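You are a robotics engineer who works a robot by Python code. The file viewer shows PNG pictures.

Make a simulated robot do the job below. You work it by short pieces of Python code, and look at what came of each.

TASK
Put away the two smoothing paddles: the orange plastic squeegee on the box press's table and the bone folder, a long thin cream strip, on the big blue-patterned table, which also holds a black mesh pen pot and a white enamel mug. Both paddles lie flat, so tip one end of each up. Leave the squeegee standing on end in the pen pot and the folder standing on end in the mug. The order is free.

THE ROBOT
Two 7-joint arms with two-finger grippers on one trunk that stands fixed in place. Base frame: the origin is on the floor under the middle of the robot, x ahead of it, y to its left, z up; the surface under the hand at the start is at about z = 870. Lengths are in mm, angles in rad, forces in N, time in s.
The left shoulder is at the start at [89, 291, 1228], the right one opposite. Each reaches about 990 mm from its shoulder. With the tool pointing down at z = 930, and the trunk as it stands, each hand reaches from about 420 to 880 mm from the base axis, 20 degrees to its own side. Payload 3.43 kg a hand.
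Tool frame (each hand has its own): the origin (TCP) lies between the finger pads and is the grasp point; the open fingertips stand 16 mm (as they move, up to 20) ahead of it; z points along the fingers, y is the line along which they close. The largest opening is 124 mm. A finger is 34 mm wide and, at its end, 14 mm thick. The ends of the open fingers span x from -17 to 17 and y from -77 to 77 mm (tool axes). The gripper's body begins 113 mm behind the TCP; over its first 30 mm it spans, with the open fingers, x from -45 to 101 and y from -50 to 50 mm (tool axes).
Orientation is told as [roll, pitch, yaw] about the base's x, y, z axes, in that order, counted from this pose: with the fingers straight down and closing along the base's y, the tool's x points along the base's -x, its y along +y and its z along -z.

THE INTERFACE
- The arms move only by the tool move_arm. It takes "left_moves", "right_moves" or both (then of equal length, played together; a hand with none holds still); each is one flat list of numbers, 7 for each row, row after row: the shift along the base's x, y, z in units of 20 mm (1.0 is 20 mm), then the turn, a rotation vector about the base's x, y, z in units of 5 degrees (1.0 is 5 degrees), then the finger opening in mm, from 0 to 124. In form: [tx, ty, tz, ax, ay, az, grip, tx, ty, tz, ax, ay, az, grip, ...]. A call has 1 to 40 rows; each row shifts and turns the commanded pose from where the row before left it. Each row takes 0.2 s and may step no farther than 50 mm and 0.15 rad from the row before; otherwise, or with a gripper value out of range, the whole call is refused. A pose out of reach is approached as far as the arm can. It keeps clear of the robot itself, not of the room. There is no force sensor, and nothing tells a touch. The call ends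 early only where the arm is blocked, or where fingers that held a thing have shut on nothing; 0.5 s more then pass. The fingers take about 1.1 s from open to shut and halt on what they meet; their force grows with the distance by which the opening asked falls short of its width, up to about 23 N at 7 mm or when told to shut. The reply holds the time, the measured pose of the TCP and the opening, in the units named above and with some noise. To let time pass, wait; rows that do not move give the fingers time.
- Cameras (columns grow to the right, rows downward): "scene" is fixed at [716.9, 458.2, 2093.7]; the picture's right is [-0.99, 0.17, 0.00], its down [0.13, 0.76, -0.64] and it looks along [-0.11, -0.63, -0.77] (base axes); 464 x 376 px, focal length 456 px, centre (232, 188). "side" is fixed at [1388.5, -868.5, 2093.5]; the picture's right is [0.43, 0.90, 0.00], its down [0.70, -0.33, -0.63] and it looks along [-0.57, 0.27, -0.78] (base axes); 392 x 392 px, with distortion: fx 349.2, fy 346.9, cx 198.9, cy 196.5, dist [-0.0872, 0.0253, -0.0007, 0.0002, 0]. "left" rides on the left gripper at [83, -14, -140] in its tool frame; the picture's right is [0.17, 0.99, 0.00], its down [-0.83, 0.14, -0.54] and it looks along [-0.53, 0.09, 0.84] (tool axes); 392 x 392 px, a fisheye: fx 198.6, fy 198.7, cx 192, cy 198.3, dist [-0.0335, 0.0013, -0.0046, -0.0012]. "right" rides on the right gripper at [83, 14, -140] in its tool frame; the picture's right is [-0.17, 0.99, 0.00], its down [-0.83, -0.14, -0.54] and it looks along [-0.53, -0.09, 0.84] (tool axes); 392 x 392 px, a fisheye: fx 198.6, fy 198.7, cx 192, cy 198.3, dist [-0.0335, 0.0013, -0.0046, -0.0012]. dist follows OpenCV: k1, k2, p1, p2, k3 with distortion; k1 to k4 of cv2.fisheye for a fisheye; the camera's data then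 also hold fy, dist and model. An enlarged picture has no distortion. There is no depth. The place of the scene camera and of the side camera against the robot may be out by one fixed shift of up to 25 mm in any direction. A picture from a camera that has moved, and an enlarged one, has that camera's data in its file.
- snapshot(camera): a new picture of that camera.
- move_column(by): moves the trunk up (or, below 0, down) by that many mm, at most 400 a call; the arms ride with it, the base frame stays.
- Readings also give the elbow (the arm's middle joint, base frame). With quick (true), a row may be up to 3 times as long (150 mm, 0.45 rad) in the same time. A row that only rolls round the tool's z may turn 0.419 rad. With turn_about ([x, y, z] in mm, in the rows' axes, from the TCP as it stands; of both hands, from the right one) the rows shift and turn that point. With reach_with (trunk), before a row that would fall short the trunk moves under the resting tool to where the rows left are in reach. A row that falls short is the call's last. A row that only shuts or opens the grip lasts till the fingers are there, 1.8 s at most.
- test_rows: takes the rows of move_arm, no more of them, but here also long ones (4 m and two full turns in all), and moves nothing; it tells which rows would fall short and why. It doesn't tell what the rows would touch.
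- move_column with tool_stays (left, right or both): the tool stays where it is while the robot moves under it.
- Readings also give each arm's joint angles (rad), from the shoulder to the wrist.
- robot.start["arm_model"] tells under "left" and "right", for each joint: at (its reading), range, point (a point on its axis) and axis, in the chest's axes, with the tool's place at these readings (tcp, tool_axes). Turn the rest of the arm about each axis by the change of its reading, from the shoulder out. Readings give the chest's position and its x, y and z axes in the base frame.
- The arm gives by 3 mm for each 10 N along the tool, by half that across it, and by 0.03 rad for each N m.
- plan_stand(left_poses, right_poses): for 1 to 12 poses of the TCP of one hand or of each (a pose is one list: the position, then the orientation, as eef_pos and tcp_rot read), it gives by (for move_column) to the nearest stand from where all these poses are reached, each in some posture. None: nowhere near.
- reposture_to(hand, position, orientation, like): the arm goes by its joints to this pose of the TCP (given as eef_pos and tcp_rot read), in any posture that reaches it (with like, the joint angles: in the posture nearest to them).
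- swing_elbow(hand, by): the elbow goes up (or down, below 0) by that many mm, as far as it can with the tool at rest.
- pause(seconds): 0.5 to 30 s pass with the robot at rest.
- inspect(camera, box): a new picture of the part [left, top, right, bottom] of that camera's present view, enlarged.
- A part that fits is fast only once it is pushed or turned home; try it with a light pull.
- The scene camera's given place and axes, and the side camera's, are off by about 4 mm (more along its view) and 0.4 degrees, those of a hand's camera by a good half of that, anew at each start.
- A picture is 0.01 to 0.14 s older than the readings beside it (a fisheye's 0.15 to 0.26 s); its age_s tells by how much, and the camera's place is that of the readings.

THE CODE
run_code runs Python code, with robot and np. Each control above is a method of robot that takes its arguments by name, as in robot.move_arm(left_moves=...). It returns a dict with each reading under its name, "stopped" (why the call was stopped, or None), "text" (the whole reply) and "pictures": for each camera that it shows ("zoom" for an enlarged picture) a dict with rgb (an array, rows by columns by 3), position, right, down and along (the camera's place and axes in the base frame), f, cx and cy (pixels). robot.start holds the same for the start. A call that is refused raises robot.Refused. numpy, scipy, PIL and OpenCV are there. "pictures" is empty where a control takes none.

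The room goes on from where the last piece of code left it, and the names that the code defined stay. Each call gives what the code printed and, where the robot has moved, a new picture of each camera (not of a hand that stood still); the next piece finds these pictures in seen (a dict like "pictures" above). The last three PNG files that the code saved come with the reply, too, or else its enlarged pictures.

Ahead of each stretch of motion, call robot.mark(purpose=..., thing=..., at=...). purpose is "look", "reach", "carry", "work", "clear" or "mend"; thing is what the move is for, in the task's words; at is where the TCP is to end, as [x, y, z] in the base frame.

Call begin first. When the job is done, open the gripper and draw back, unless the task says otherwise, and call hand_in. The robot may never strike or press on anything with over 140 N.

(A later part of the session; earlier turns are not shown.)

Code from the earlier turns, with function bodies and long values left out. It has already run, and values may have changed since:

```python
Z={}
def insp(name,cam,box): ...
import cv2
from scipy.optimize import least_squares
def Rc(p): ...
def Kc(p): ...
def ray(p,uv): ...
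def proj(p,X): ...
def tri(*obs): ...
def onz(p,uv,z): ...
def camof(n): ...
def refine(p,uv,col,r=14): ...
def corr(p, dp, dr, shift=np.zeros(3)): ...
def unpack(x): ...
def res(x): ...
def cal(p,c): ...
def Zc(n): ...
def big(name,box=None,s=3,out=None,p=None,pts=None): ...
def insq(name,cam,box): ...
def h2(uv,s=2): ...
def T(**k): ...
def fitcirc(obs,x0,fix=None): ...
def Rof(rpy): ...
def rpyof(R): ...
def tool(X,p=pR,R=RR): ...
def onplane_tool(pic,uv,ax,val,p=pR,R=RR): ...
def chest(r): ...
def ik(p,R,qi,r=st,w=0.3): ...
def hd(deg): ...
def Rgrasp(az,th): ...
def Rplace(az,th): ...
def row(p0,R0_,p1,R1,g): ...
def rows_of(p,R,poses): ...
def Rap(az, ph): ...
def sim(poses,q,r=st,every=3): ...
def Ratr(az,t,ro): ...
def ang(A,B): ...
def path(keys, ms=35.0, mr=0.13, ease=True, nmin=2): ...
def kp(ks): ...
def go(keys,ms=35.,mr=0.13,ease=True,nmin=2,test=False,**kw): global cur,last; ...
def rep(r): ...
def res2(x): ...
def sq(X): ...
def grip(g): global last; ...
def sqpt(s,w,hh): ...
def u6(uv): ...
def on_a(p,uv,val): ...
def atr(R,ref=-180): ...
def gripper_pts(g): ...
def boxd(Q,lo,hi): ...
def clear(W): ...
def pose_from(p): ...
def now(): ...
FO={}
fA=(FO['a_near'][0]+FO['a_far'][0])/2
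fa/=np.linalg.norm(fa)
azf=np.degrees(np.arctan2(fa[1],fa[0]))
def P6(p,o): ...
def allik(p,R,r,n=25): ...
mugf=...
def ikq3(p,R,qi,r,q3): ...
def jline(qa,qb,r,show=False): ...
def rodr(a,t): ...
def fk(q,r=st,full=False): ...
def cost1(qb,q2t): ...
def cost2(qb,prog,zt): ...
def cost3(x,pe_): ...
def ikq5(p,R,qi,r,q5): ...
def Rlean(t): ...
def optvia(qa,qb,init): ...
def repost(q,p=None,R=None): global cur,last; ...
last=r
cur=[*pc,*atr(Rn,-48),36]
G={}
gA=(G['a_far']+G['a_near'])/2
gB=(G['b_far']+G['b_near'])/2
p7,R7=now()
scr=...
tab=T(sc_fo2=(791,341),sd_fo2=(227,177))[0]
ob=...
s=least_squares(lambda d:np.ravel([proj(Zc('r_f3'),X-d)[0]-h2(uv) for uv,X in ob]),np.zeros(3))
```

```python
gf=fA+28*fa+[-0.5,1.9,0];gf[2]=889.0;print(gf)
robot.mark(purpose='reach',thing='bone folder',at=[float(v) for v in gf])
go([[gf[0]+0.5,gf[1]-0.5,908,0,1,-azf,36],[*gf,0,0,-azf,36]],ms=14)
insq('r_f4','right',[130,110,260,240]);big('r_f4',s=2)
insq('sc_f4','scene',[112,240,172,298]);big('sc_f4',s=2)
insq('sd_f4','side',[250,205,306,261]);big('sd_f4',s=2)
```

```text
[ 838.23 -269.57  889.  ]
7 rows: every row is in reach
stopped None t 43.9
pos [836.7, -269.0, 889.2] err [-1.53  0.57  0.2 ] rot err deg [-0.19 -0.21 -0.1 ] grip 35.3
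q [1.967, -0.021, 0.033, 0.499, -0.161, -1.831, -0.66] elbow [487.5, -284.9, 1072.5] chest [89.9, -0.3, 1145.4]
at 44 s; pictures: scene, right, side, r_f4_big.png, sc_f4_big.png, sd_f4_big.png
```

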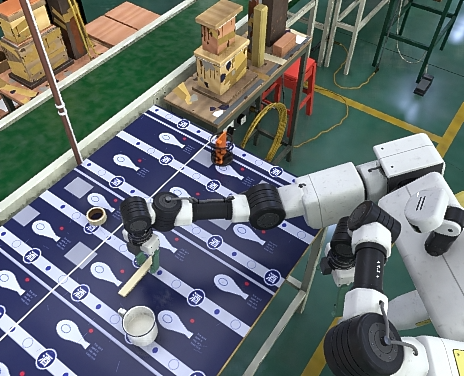

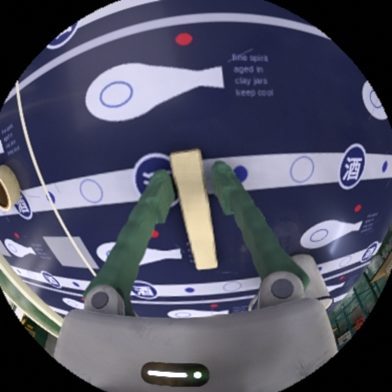

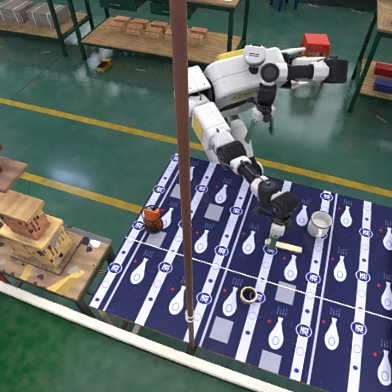

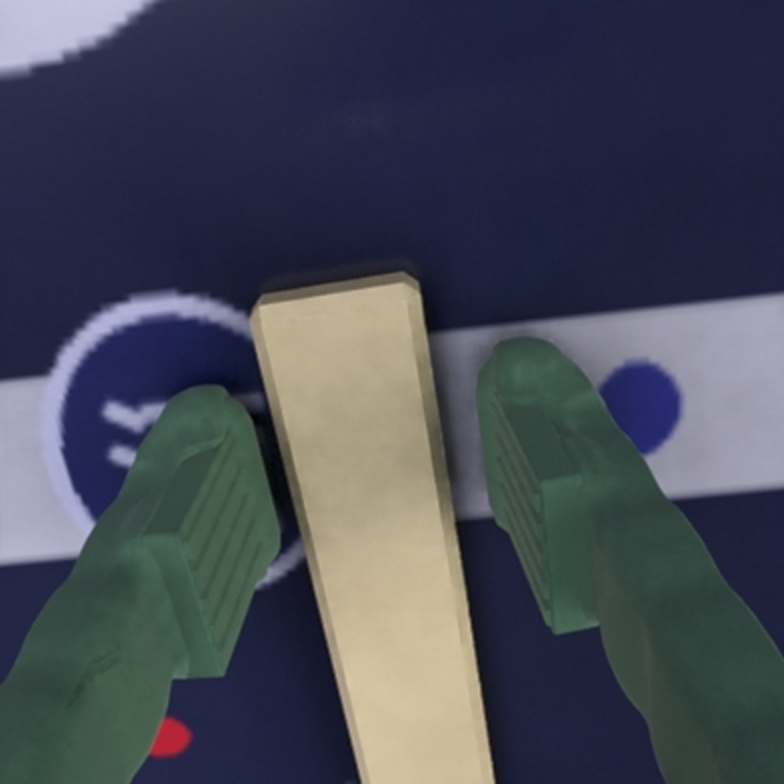

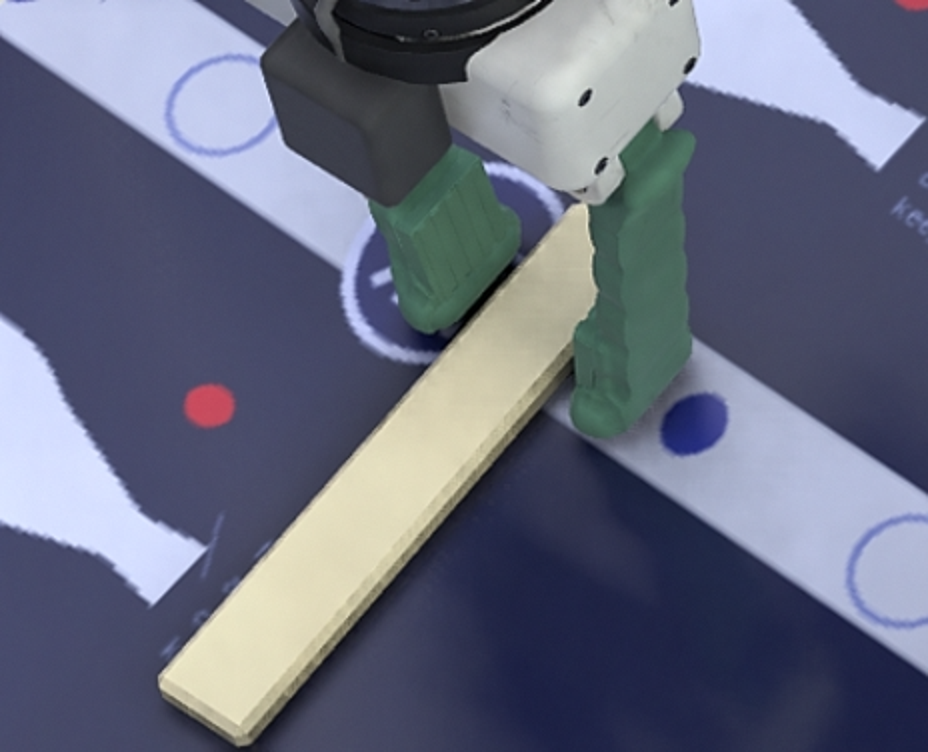

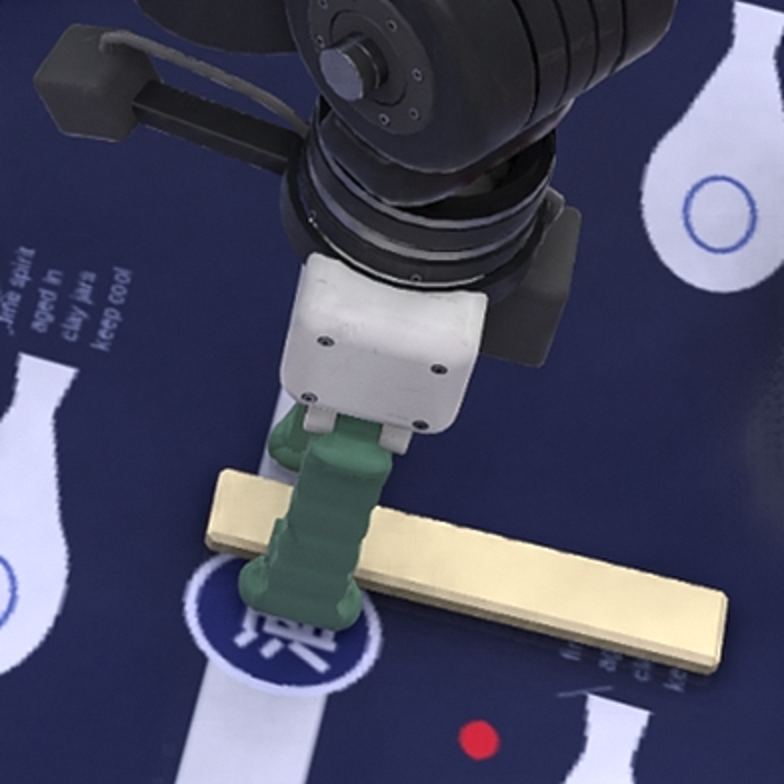

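```python
p8,R8=now()
scr=[('sc_f4',(601,165),(-15,50,-121)),('sc_f4',(691,65),(15,50,-121)),('sd_f4',(309,398),(15,-50,-121)),('sd_f4',(421,425),(-15,-50,-121))]
s=least_squares(lambda d:np.ravel([proj(Zc(n),p8+d+R8@np.array(t))[0]-h2(uv) for n,uv,t in scr]),np.zeros(3));print('tool by fixed cams',p8+s.x,s.fun)
pt=p8+s.x
print([tool(FO[k][0],pt,R8) for k in FO])
X,e=T(sc_f4=(432,303),sd_f4=(336,605));print('tip sphere',X,tool(X,pt,R8),e)
for zz in (8,10,12):
    print(zz,[onplane_tool(Zc('r_f4'),h2(uv),2,zz,*pose_from(Z['r_f4'])) for uv in [(250,318),(420,293),(356,783),(495,783)]])
print(pose_from(Z['r_f4'])[0])
```

```text
tool by fixed cams [ 837.66 -271.08  890.24] [-0.56  0.71 -1.28  0.56 -0.98 -1.   -1.19 -0.73]
[array([27.43,  9.79, 10.76]), array([ 27.7 , -11.88,  11.56]), array([-117.92,   10.29,   10.92]), array([-117.73,  -11.86,   11.24])]
tip sphere [ 863.65 -280.11  876.67] [-10.93 -25.18  13.7 ] [0.1, 0.1]
8 [array([ 29.87, -12.84,   8.  ]), array([29.47, 11.98,  8.  ]), array([-65.37, -14.22,   8.  ]), array([-69.81,  12.24,   8.  ])]
10 [array([ 29.15, -13.21,  10.  ]), array([28.74, 11.95, 10.  ]), array([-67.39, -14.61,  10.  ]), array([-71.89,  12.21,  10.  ])]
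12 [array([ 28.44, -13.58,  12.  ]), array([28.02, 11.92, 12.  ]), array([-69.4, -15. ,  12. ]), array([-73.97,  12.18,  12.  ])]
[ 837.49 -271.13  891.52]
at 44 s; pictures: none, as the robot has not moved
```

```python
r=robot.move_arm(right_moves=[0,0,-0.05,0,0,0,0, 0,0,0,0,0,0,0, 0,0,0,0,0,0,0]);last=r;cur[2]-=1;cur[6]=0;rep(r)
insq('r_f5','right',[120,125,280,285]);big('r_f5',s=2)
insq('sc_f5','scene',[112,240,172,298]);big('sc_f5',s=2)
go([[834,-269,900,0,0,-azf,0],[818,-266,912,0,0,-azf,0]],ms=12,test=True)
```

```text
stopped None t 44.5
pos [837.7, -268.2, 888.0] err [-0.53  1.37  0.  ] rot err deg [-0.07 -0.25 -0.1 ] grip 26.1
q [1.967, -0.023, 0.035, 0.496, -0.161, -1.827, -0.661] elbow [487.5, -284.9, 1072.5] chest [89.8, 0.1, 1145.3]
5 rows: every row is in reach
at 45 s; pictures: scene, right, side, r_f5_big.png, sc_f5_big.png
```

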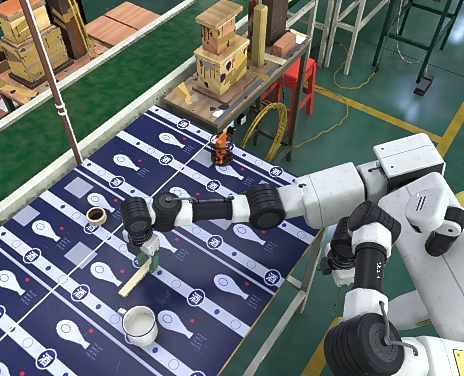

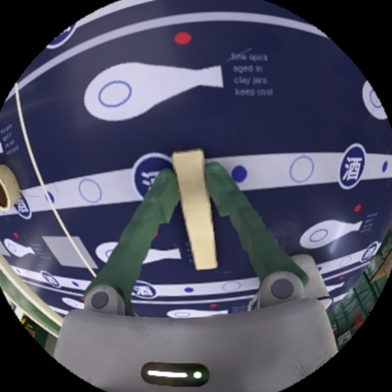

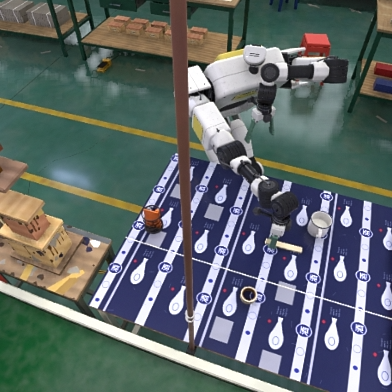

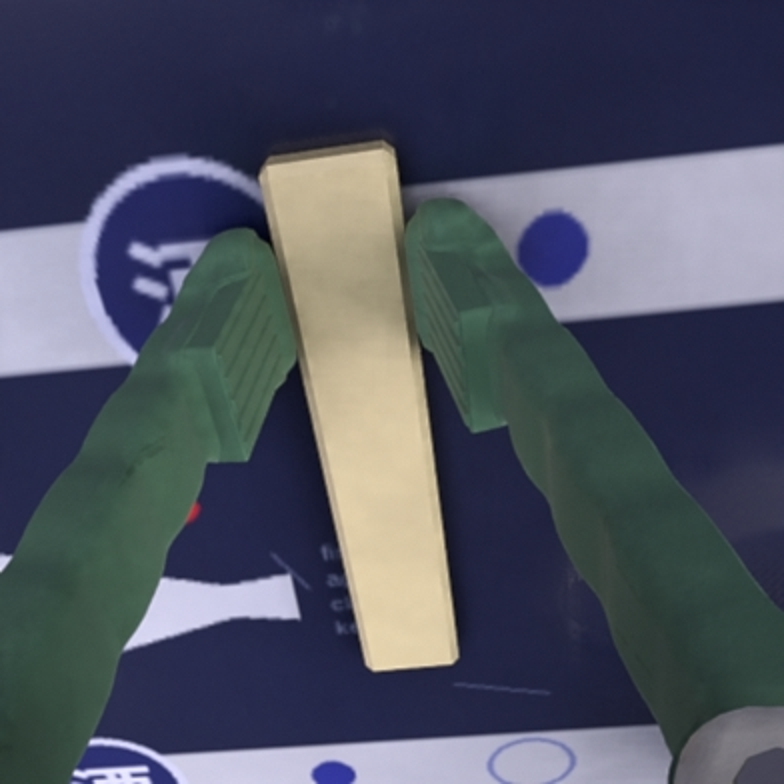

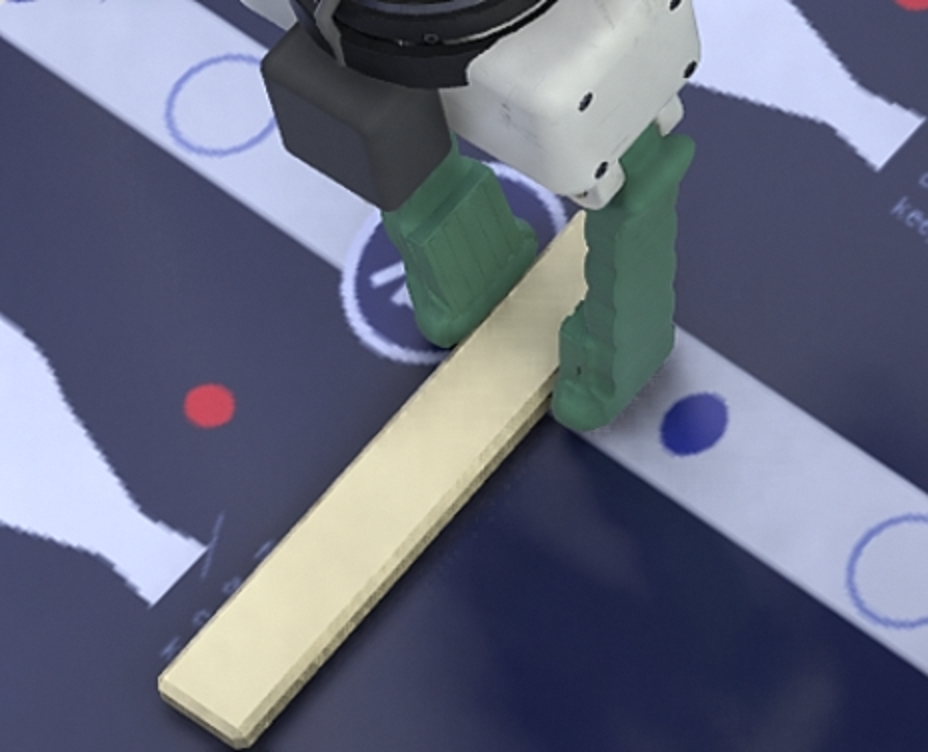

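```python
p9,R9=now()
robot.mark(purpose='carry',thing='bone folder',at=[898.,-75.,1020.])
go([[834,-269,900,0,0,-azf,0],[818,-266,912,0,0,-azf,0]],ms=14)
insq('r_f6','right',[120,125,280,285]);big('r_f6',s=2)
def cream(p):
    a=p['rgb'].astype(float);return ((a[...,0]-a[...,2])>18)&(a[...,0]>110)
def fstat(n):
    mk=cream(Z[n]).astype(np.uint8);k,lab,stt,cen_=cv2.connectedComponentsWithStats(mk);i=lab[190,180] or 1+np.argmax(stt[1:,4]);return stt[i],cen_[i]
print(fstat('r_f5'),fstat('r_f6'))
mugc=mugf[0][:2]
def mugpose(az,lam,gap=1.0,floor=899.5):
    R=Ratr(az,90-lam,-180);b=hd(az);l=np.radians(lam)
    rimpt=np.r_[mugc+(37.3-gap)*b[:2],947.0]
    foot=rimpt-(947.0-floor)/np.cos(l)*R[:,0]
    return foot-R@np.array([-120,0,18.3]),R
for az in (-35,-20,0):
    pe_,Re=mugpose(az,12);print(az,pe_)
```

```text
5 rows: every row is in reach
stopped None t 45.9
pos [815.9, -265.8, 908.9] err [-2.1  0.2 -3.1] rot err deg [-0.08 -0.   -0.1 ] grip 26.1
q [1.878, -0.04, 0.063, 0.74, -0.185, -1.99, -0.641] elbow [480.6, -277.4, 1040.3] chest [88.8, 0.2, 1145.4]
(array([  130,    71,    99,   265, 14572], dtype=int32), array([182.92, 197.9 ])) (array([  129,    71,   100,   265, 14563], dtype=int32), array([182.64, 197.61]))
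-35 [ 890.78  -82.44 1020.68]
-20 [ 894.79  -74.74 1020.68]
0 [ 896.79  -63.37 1020.68]
at 46 s; pictures: scene, right, side, r_f6_big.png
```

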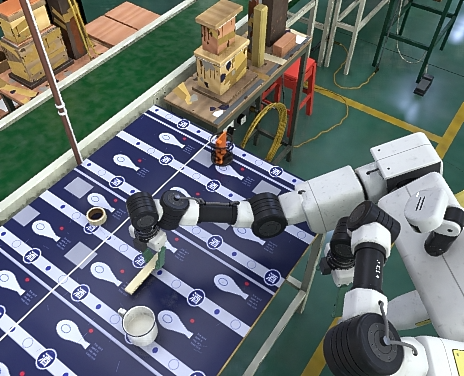

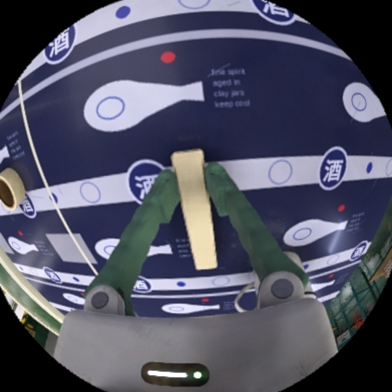

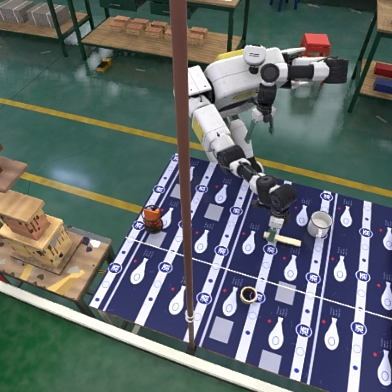

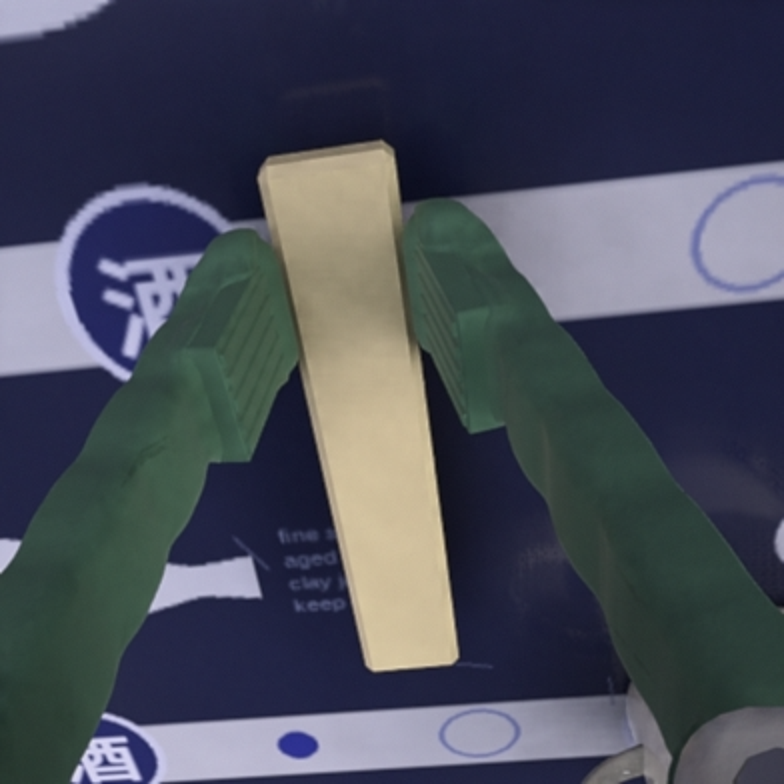

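```python
r=robot.move_column(by=100);last=r
print(r['text'])
pc,Rn=now();cur=[*pc,0,0,-azf,0];rep(r)
insq('r_f7','right',[120,125,280,285]);big('r_f7',s=2);print(fstat('r_f7'))
def carry_keys(az):
    pe_,Re=mugpose(az,12);b=hd(az)
    Ra=Ratr(az,80,-180);pa_=np.r_[mugc+10*b[:2],950+22]-Ra@np.array([-120,0,18.3])
    return [[815,-250,1025,az,10,-azf+az-35,0],[820,-200,1075,az,42,-150,0],[*(pa_+[-12,-28,14]),az,74,-177,0],[*pa_,az,80,-180,0],[*pe_,az,78,-180,0]]
for az in (-35,-25,-15,0):
    sv=list(cur);cur[3]=az;cur[5]=-azf+az
    print(az,ang(Ratr(*cur[3:6]),Ratr(*sv[3:6])));go(carry_keys(az),30,0.12,test=True)
    if az==-25: q=sim(path([cur]+carry_keys(az),30,0.12),np.array(last['right_joint angles']),last)
    cur=sv
```

```text
time: 47.6
left_eef_pos: [353.6, -50.6, 1089.1]
left_tcp_rot: [0.001, 0.0, 0.001]
left_gripper_width: 123.9
left_joint angles: [2.627, -0.084, -1.422, 1.951, -1.463, 0.497, -2.611]
left_elbow: [420.1, 227.7, 1415.1]
right_eef_pos: [819.0, -265.6, 1007.9]
right_tcp_rot: [-0.001, 0.003, 0.828]
right_gripper_width: 26.1
right_joint angles: [1.925, -0.023, 0.079, 0.487, -0.293, -1.871, -0.541]
right_elbow: [473.3, -285.9, 1182.0]
trunk travel left (down, up): [-384.0, 207.0]
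chest position: [72.9, 0.0, 1239.0]
chest axes: [[0.8501, 0.0001, -0.5267], [0.0, 1.0, 0.0001], [0.5267, -0.0001, 0.8501]]
stopped None t 47.6
pos [819.0, -265.6, 1007.9] err [0. 0. 0.] rot err deg [-0.17  0.07 -0.1 ] grip 26.1
q [1.925, -0.023, 0.079, 0.487, -0.293, -1.871, -0.541] elbow [473.3, -285.9, 1182.0] chest [72.9, 0.0, 1239.0]
(array([  130,    72,    99,   263, 14474], dtype=int32), array([182.73, 197.64]))
-35 9.29824438704814e-17
24 rows: every row is in reach
-25 2.5816107800721823e-16
25 rows: every row is in reach
0 [ 819. -265. 1009.] [ 1.91 -0.02  0.09  0.52 -0.32 -1.88 -0.56] 0.0 elb [ 473. -284. 1178.] wr [ 817. -265. 1253.]
3 [ 816. -259. 1016.] [ 1.84 -0.05  0.13  0.68 -0.51 -1.94 -0.7 ] 0.0 elb [ 468. -277. 1152.] wr [ 798. -250. 1260.]
6 [ 815. -247. 1028.] [ 1.77 -0.09  0.15  0.87 -0.71 -1.98 -0.86] 0.0 elb [ 461. -263. 1126.] wr [ 769. -226. 1268.]
9 [ 816. -232. 1047.] [ 1.7  -0.12  0.09  1.06 -0.9  -1.98 -0.98] 0.0 elb [ 451. -250. 1099.] wr [ 729. -191. 1272.]
12 [ 819. -210. 1068.] [ 1.64 -0.1  -0.07  1.22 -1.06 -1.93 -1.02] 0.0 elb [ 443. -251. 1077.] wr [ 686. -148. 1264.]
15 [ 827. -177. 1087.] [ 1.66 -0.01 -0.4   1.29 -1.16 -1.81 -0.94] 0.0 elb [ 447. -276. 1082.] wr [ 654.  -97. 1241.]
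18 [ 851. -125. 1105.] [ 1.87  0.08 -1.    1.22 -1.05 -1.6  -0.82] 0.0 elb [ 468. -295. 1148.] wr [ 647.  -30. 1201.]
21 [ 882.  -69. 1078.] [ 2.04 -0.06 -1.58  0.98 -0.75 -1.43 -0.78] 0.0 elb [ 471. -237. 1194.] wr [ 663.   33. 1121.]
24 [ 894.  -77. 1021.] [ 2.   -0.08 -1.68  0.88 -0.65 -1.33 -0.78] 0.0 elb [ 467. -228. 1175.] wr [ 677.   24. 1072.]
-15 1.6169397313103532e-16
27 rows: every row is in reach
0 0.0
29 rows: every row is in reach
at 48 s; pictures: scene, right, left, side, r_f7_big.png
```

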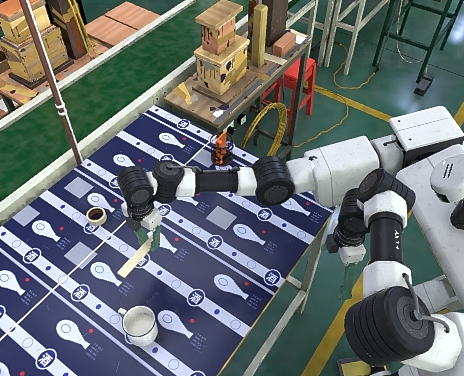

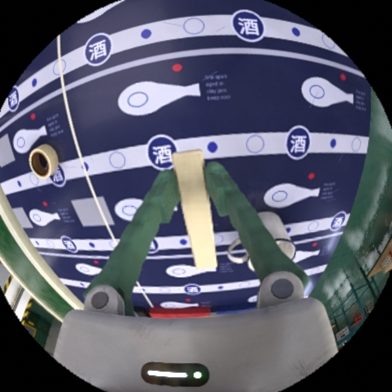

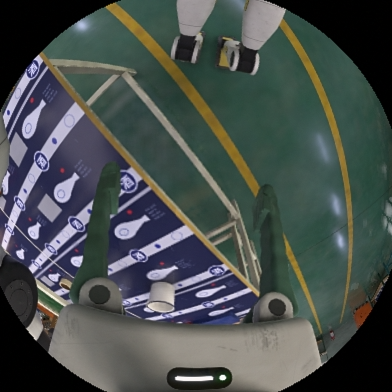

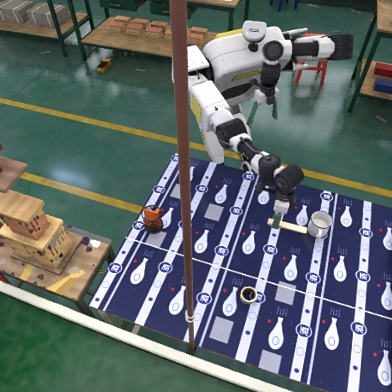

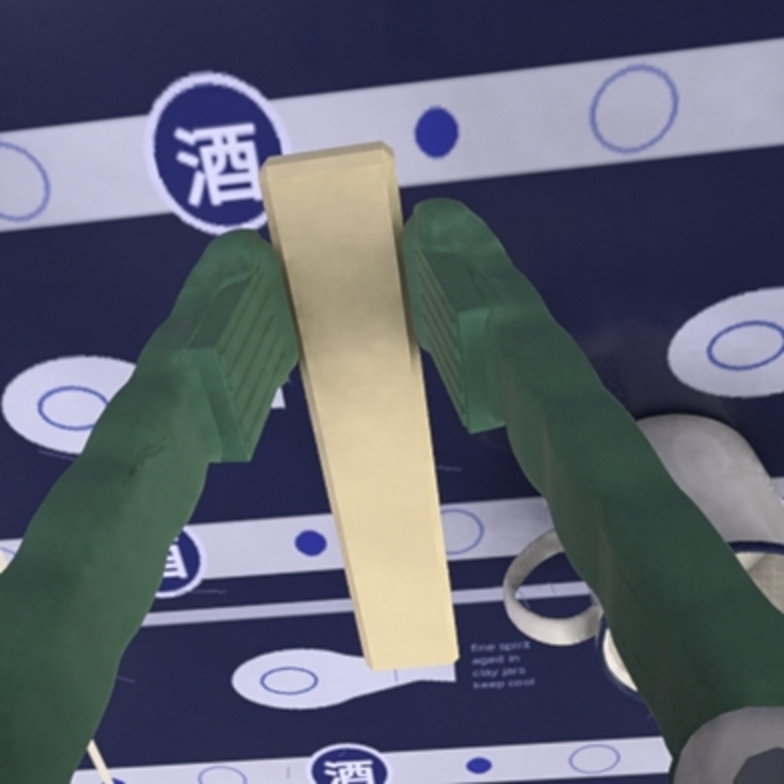

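```python
az=-20
pp,RRn=pose_from(Z['r_f7']);print(pp)
cur[3]=az;cur[5]=-azf+az
fold=np.array([(x,y,z) for x in np.linspace(-120,30,16) for y in (-13,13) for z in (10,19)])
ck=carry_keys(az);ck[2][2]+=6
mn=[]
for p,R,g in path([cur]+ck[:-1],28,0.11):
    W=p+fold@R.T;mn.append(np.hypot(np.maximum(np.linalg.norm(W[:,:2]-mugc,axis=1)-46,0),np.maximum(W[:,2]-950,0)).min())
print(np.round(mn))
if min(mn)>18:
    go(ck[:-1],28,0.11)
    insq('r_f8','right',[120,125,280,285]);print(fstat('r_f8'))
    insq('r_f9','right',[130,170,290,330]);big('r_f9',s=2)
    insq('sc_f9','scene',[95,268,185,356]);big('sc_f9',s=2)
    insq('sd_f9','side',[295,178,359,242]);big('sd_f9',s=2)
```

```text
[ 818.63 -266.28 1010.51]
[71. 66. 61. 58. 58. 58. 60. 61. 62. 63. 64. 65. 65. 65. 65. 63. 60. 55. 50. 46. 45. 42. 39. 28. 22.]
25 rows: every row is in reach
stopped None t 53.1
pos [875.8, -66.2, 1094.3] err [0.22 1.56 0.95] rot err deg [ 0.23 -0.07  0.06] grip 26.1
q [2.059, 0.024, -1.569, 1.129, -0.745, -1.405, -0.808] elbow [476.7, -268.2, 1203.3] chest [71.4, -0.3, 1239.3]
(array([  129,    71,   103,   266, 14480], dtype=int32), array([182.75, 198.27]))
at 53 s; pictures: scene, right, side, r_f9_big.png, sc_f9_big.png, sd_f9_big.png
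```

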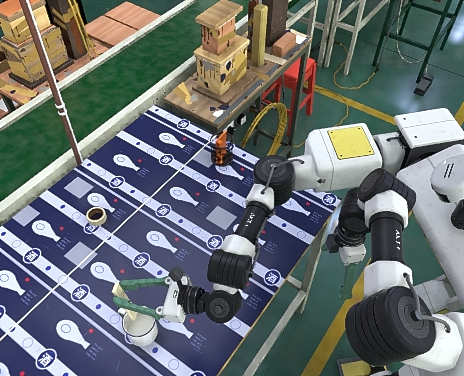

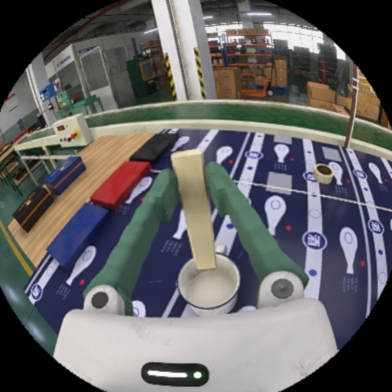

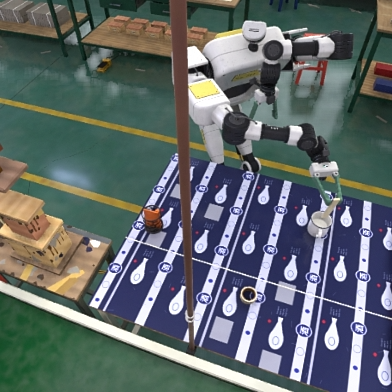

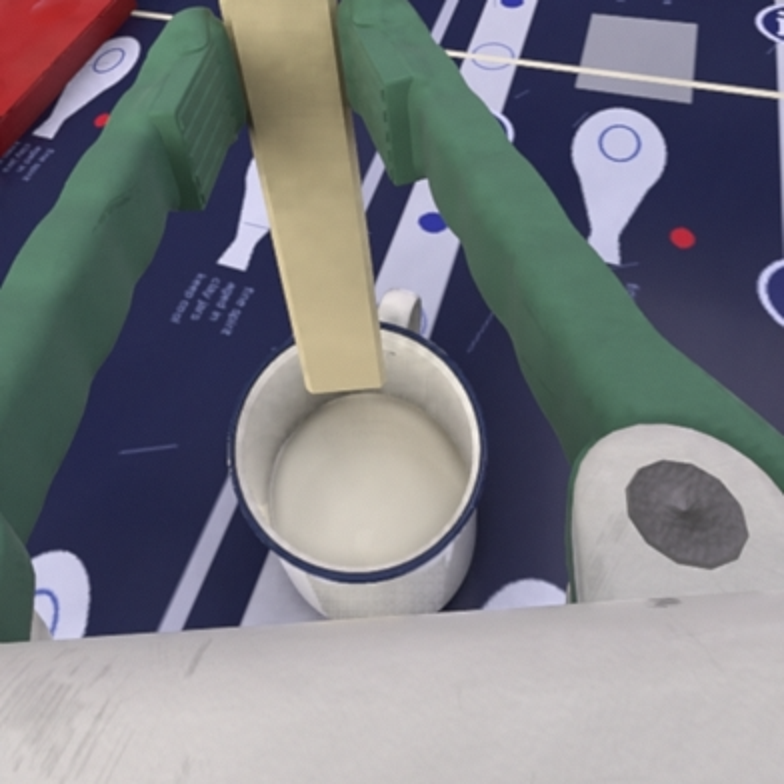

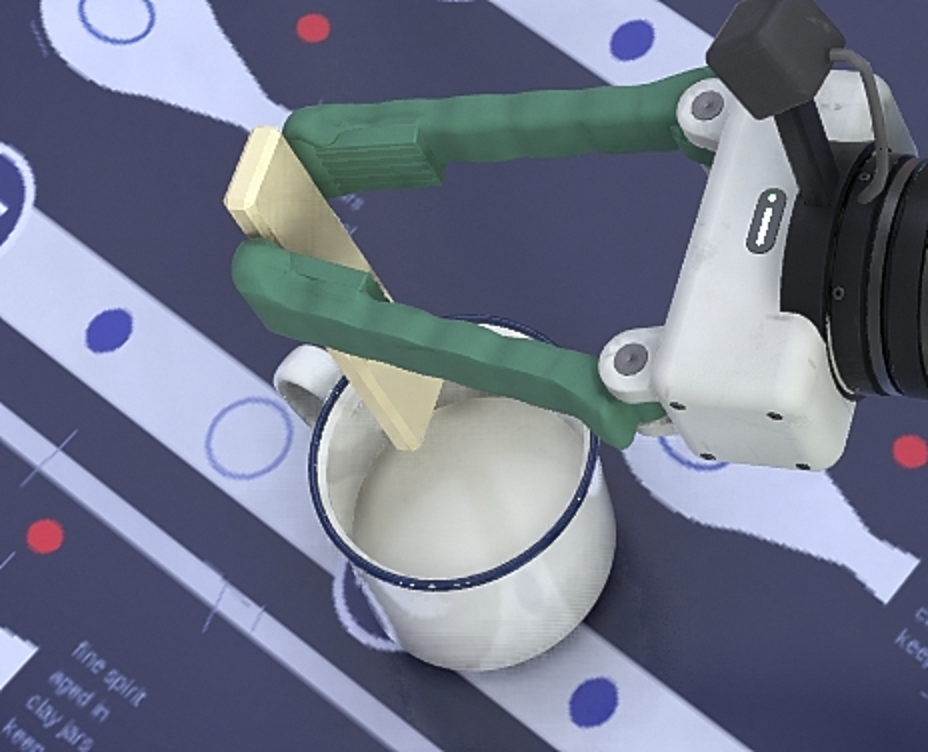

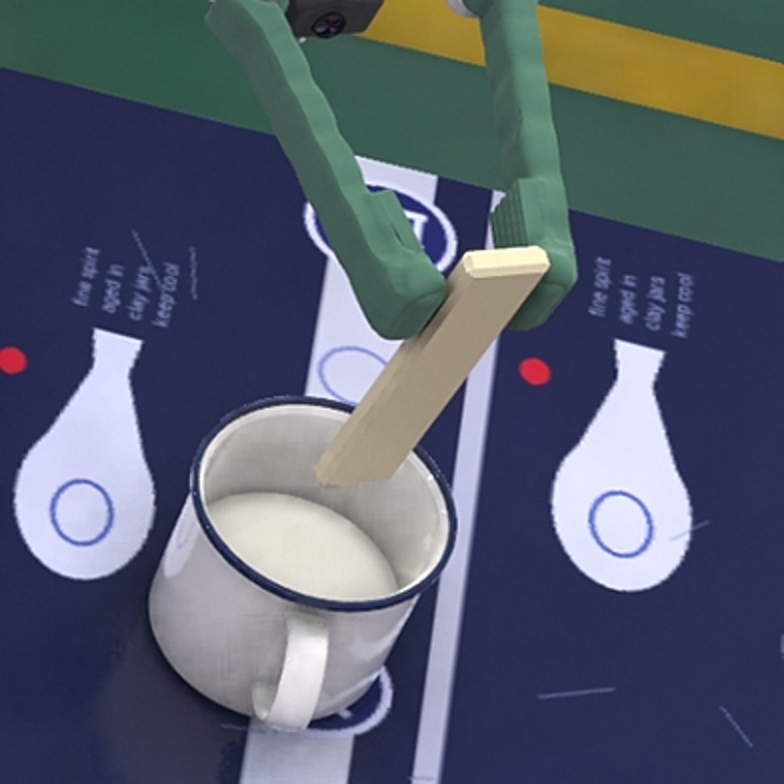

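```python
pA,RA=now()
scr=[('sc_f9',(678,405),(15,-50,-121)),('sc_f9',(708,456),(-15,-50,-121)),('sc_f9',(631,359),(15,-38.2,-104.3)),('sc_f9',(707,105),(15,38.2,-104.3))]
print([(proj(Zc(n),pA+RA@np.array(t))[0]-h2(uv)).round(1) for n,uv,t in scr])
N={}
N['top_far_-y']=T(sc_f9=(224,205),sd_f9=(547,269))
N['top_far_+y']=T(sc_f9=(254,128),sd_f9=(470,274))
N['top_near_-y']=T(sc_f9=(246,208),sd_f9=(541,248),r_f8=(263,168))
N['foot_near_-y']=T(sc_f9=(419,449),r_f9=(311,392))
N['foot_near_+y']=T(sd_f9=(316,468),r_f9=(382,386))
N['foot_far_-y']=T(sc_f9=(397,448),sd_f9=(393,478))
for k,v in N.items(): print(k,v,tool(v[0],pA,RA))
mf=fitcirc({'sc_f9':[(314,470),(430,584),(590,480),(345,385),(350,555),(540,545),(490,319)],'sd_f9':[(196,485),(295,402),(452,525),(365,606),(260,575),(425,588),(225,424)],'r_f9':[(233,455),(360,577),(483,450),(420,340),(270,365),(280,550),(450,535)]},[860,-65,945,42]);print(mf)
print(fitcirc({'r_f9':[(233,455),(360,577),(483,450),(420,340),(270,365),(280,550),(450,535)],'sc_f9':[(314,470),(430,584),(590,480),(345,385),(350,555),(540,545),(490,319)]},[860,-65,945,42]))
print('floor',fitcirc({'sc_mug':[(500,210),(600,228),(655,268),(400,240),(320,310),(283,390)],'sd_mug':[(225,290),(320,273),(420,290),(500,340),(550,410)],'r_f9':[(270,490),(300,422),(400,398),(450,432)]},[860,-65,880,38]))
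print('inner lip',fitcirc({'sc_mug':[(470,100),(668,280),(232,320),(285,192),(600,142)],'sd_mug':[(370,135),(630,335),(530,177),(262,165)]},[860,-65,944,38]))
insq('r_mug2','right',[172,246,246,320]);big('r_mug2',s=2);big('r_f8',s=2)
```

```text
[array([-2.2,  5.7]), array([-1.9,  5.4]), array([-2.2,  4.8]), array([-1.6,  3.7])]
top_far_-y (array([ 900.92,  -65.8 , 1118.87]), [0.4, 0.4]) [28.25 -9.05 18.86]
top_far_+y (array([ 892.53,  -88.09, 1118.93]), [0.2, 0.2]) [28.35 14.76 18.55]
top_near_-y (array([ 894.83,  -62.54, 1121.31]), [0.6, 1.0, 1.3]) [ 29.45 -10.04  11.7 ]
foot_near_-y (array([869.25, -50.52, 979.4 ]), [0.9, 0.9]) [-115.2   -12.02    8.66]
foot_near_+y (array([863.05, -72.63, 972.42]), [0.8, 0.8]) [-121.68   10.9    11.54]
foot_far_-y (array([877.58, -54.53, 974.7 ]), [0.6, 0.6]) [-118.23  -11.08   18.53]
(array([863.68, -61.78, 948.29,  42.74]), np.float64(2.4659392034910894))
(array([861.7 , -59.94, 954.54,  42.23]), np.float64(1.8531603812706763))
floor (array([863.18, -61.66, 896.05,  40.93]), np.float64(2.3966591712595218))
inner lip (array([863.58, -63.7 , 945.93,  39.36]), np.float64(0.6100603020511954))
at 53 s; pictures: r_mug2_big.png, r_f8_big.png
```

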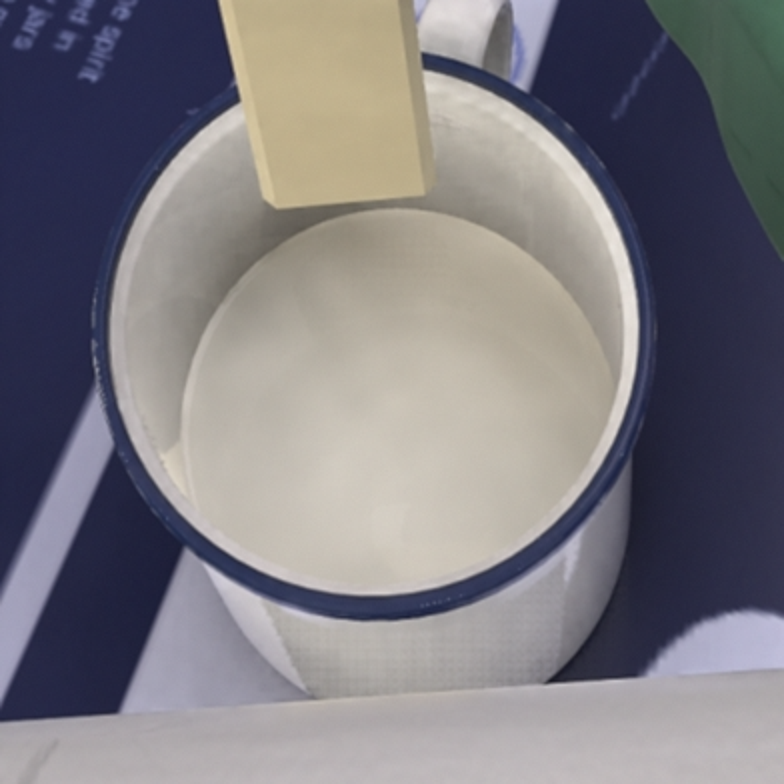

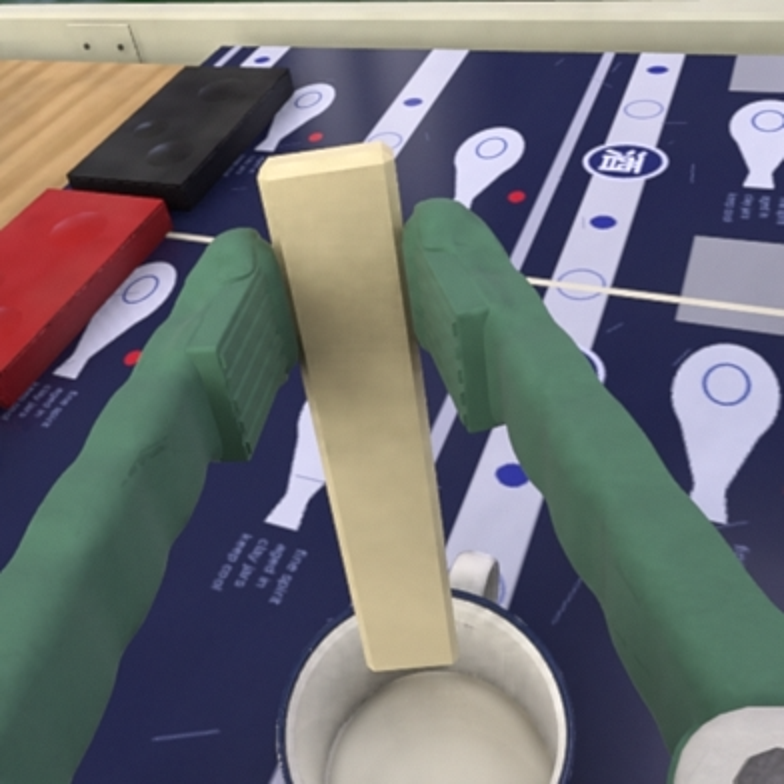

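```python
pe_,Re=mugpose(az,10,gap=2.3,floor=899.0);pe_=pe_-np.array([0,-0.8,0.9])-0.5*Re[:,0];print(pe_)
robot.mark(purpose='carry',thing='bone folder',at=[float(v) for v in pe_])
go([[*(pe_+14*Re[:,0]-1.0*hd(az)),az,80,-180,0],[*pe_,az,80,-180,0]],ms=14)
def lookmug(t):
    insq('r_s'+t,'right',[120,125,280,285]);print(fstat('r_s'+t))
    insq('r_u'+t,'right',[160,215,260,315]);big('r_u'+t,s=2)
    insq('sc_u'+t,'scene',[105,290,175,352]);big('sc_u'+t,s=2)
    insq('sd_u'+t,'side',[300,194,350,244]);big('sd_u'+t,s=2)
lookmug('1')
```

```text
[ 891.04  -72.58 1018.96]
8 rows: every row is in reach
stopped None t 55.0
pos [891.2, -72.4, 1021.1] err [0.16 0.18 2.14] rot err deg [ 0.18 -0.11  0.07] grip 26.1
q [2.021, -0.021, -1.773, 1.004, -0.585, -1.304, -0.773] elbow [471.7, -252.2, 1182.3] chest [71.4, -0.2, 1239.3]
(array([  128,    71,   157,   321, 18748], dtype=int32), array([196.17, 236.26]))
at 55 s; pictures: scene, right, side, r_u1_big.png, sc_u1_big.png, sd_u1_big.png
```

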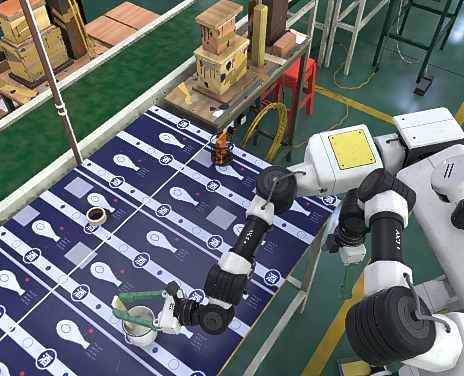

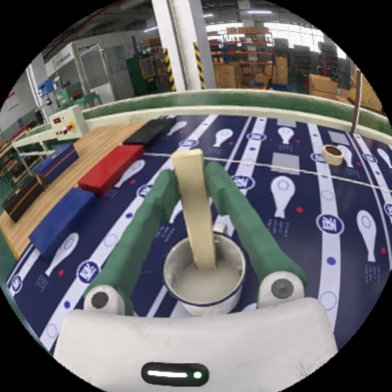

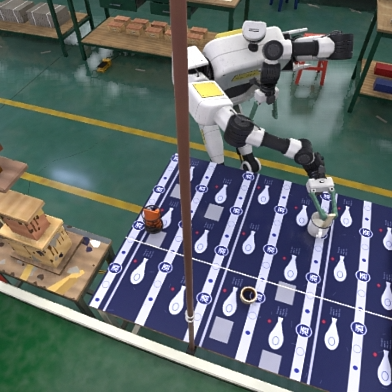

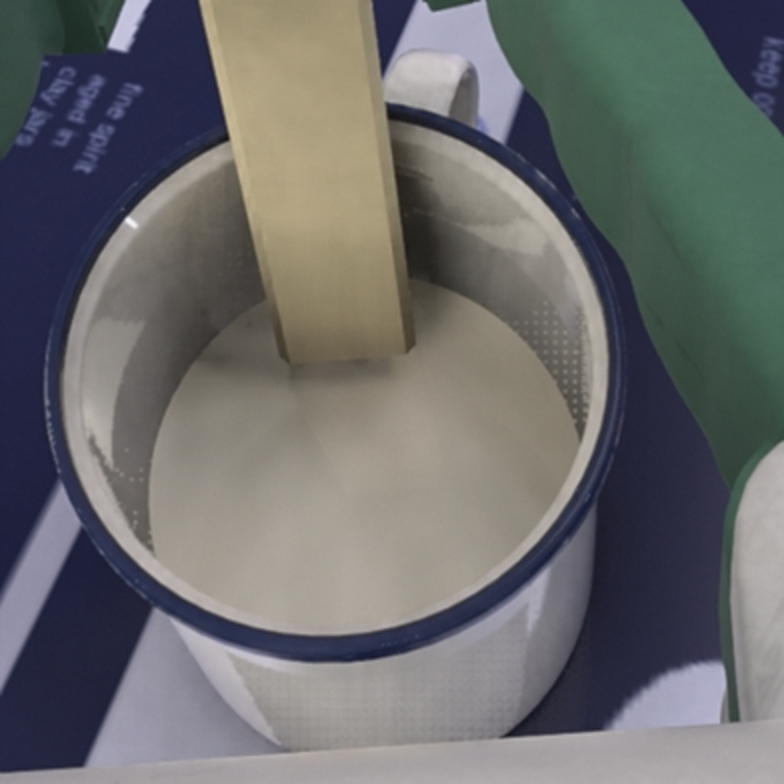

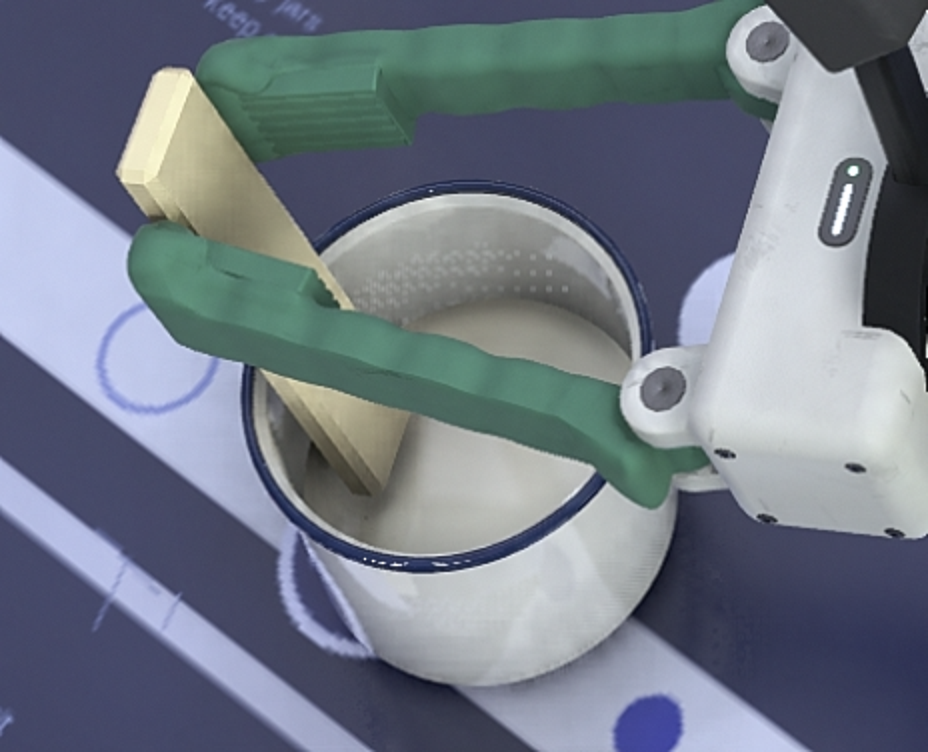

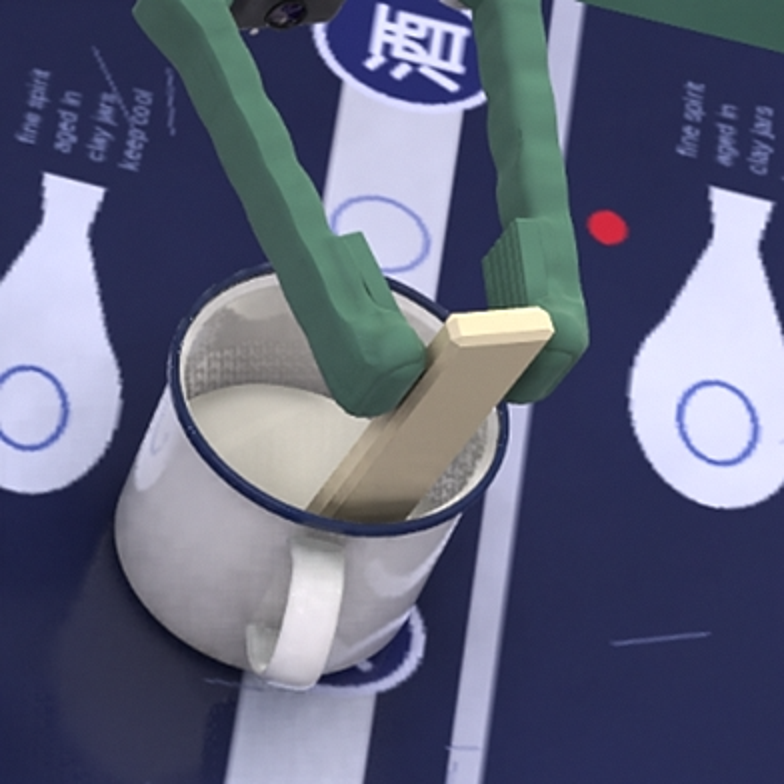

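```python
qa=np.array(last['right_joint angles']);ra=last
go([[*(pe_-3*Re[:,0]),az,80,-180,0]],ms=3,nmin=1,ease=False)
lookmug('2')
print(fk(qa,ra)[0],fk(np.array(last['right_joint angles']),last)[0])
def shift(a,b,box):
    x0,y0,x1,y1=box;A_=cv2.cvtColor(Z[a]['rgb'],cv2.COLOR_RGB2GRAY).astype(np.float32);B_=cv2.cvtColor(Z[b]['rgb'],cv2.COLOR_RGB2GRAY).astype(np.float32)
    A_=cv2.resize(A_,None,fx=4,fy=4,interpolation=cv2.INTER_CUBIC);B_=cv2.resize(B_,None,fx=4,fy=4,interpolation=cv2.INTER_CUBIC)
    t=A_[y0*2:y1*2,x0*2:x1*2];rr=cv2.matchTemplate(B_,t,cv2.TM_CCOEFF_NORMED);_,mx,_,loc=cv2.minMaxLoc(rr);return (loc[0]/2-x0,loc[1]/2-y0,round(mx,2))
print('side finger',shift('sd_u1','sd_u2',(470,150,600,290)),'folder top',shift('sd_u1','sd_u2',(445,305,556,350)),'expected',(proj(Zc('sd_u1'),pe_-3*Re[:,0])-proj(Zc('sd_u1'),pe_))*2,'mug',shift('sd_u1','sd_u2',(150,450,350,690)))
```

```text
2 rows: every row is in reach
stopped None t 55.6
pos [889.5, -74.0, 1016.6] err [-1.05 -1.6   0.59] rot err deg [ 0.18 -0.11  0.07] grip 26.1
q [2.016, -0.021, -1.778, 1.004, -0.581, -1.304, -0.77] elbow [469.4, -250.5, 1179.0] chest [71.4, -0.3, 1239.3]
(array([  129,    71,    96,   256, 13528], dtype=int32), array([182.07, 192.56]))
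[ 890.5   -72.87 1021.53] [ 889.56  -73.22 1016.92]
side finger (-5.5, 7.5, 0.96) folder top (-6.5, 6.0, 0.99) expected [[-4.04  5.24]] mug (0.0, 0.0, 1.0)
at 56 s; pictures: scene, right, side, r_u2_big.png, sc_u2_big.png, sd_u2_big.png
```

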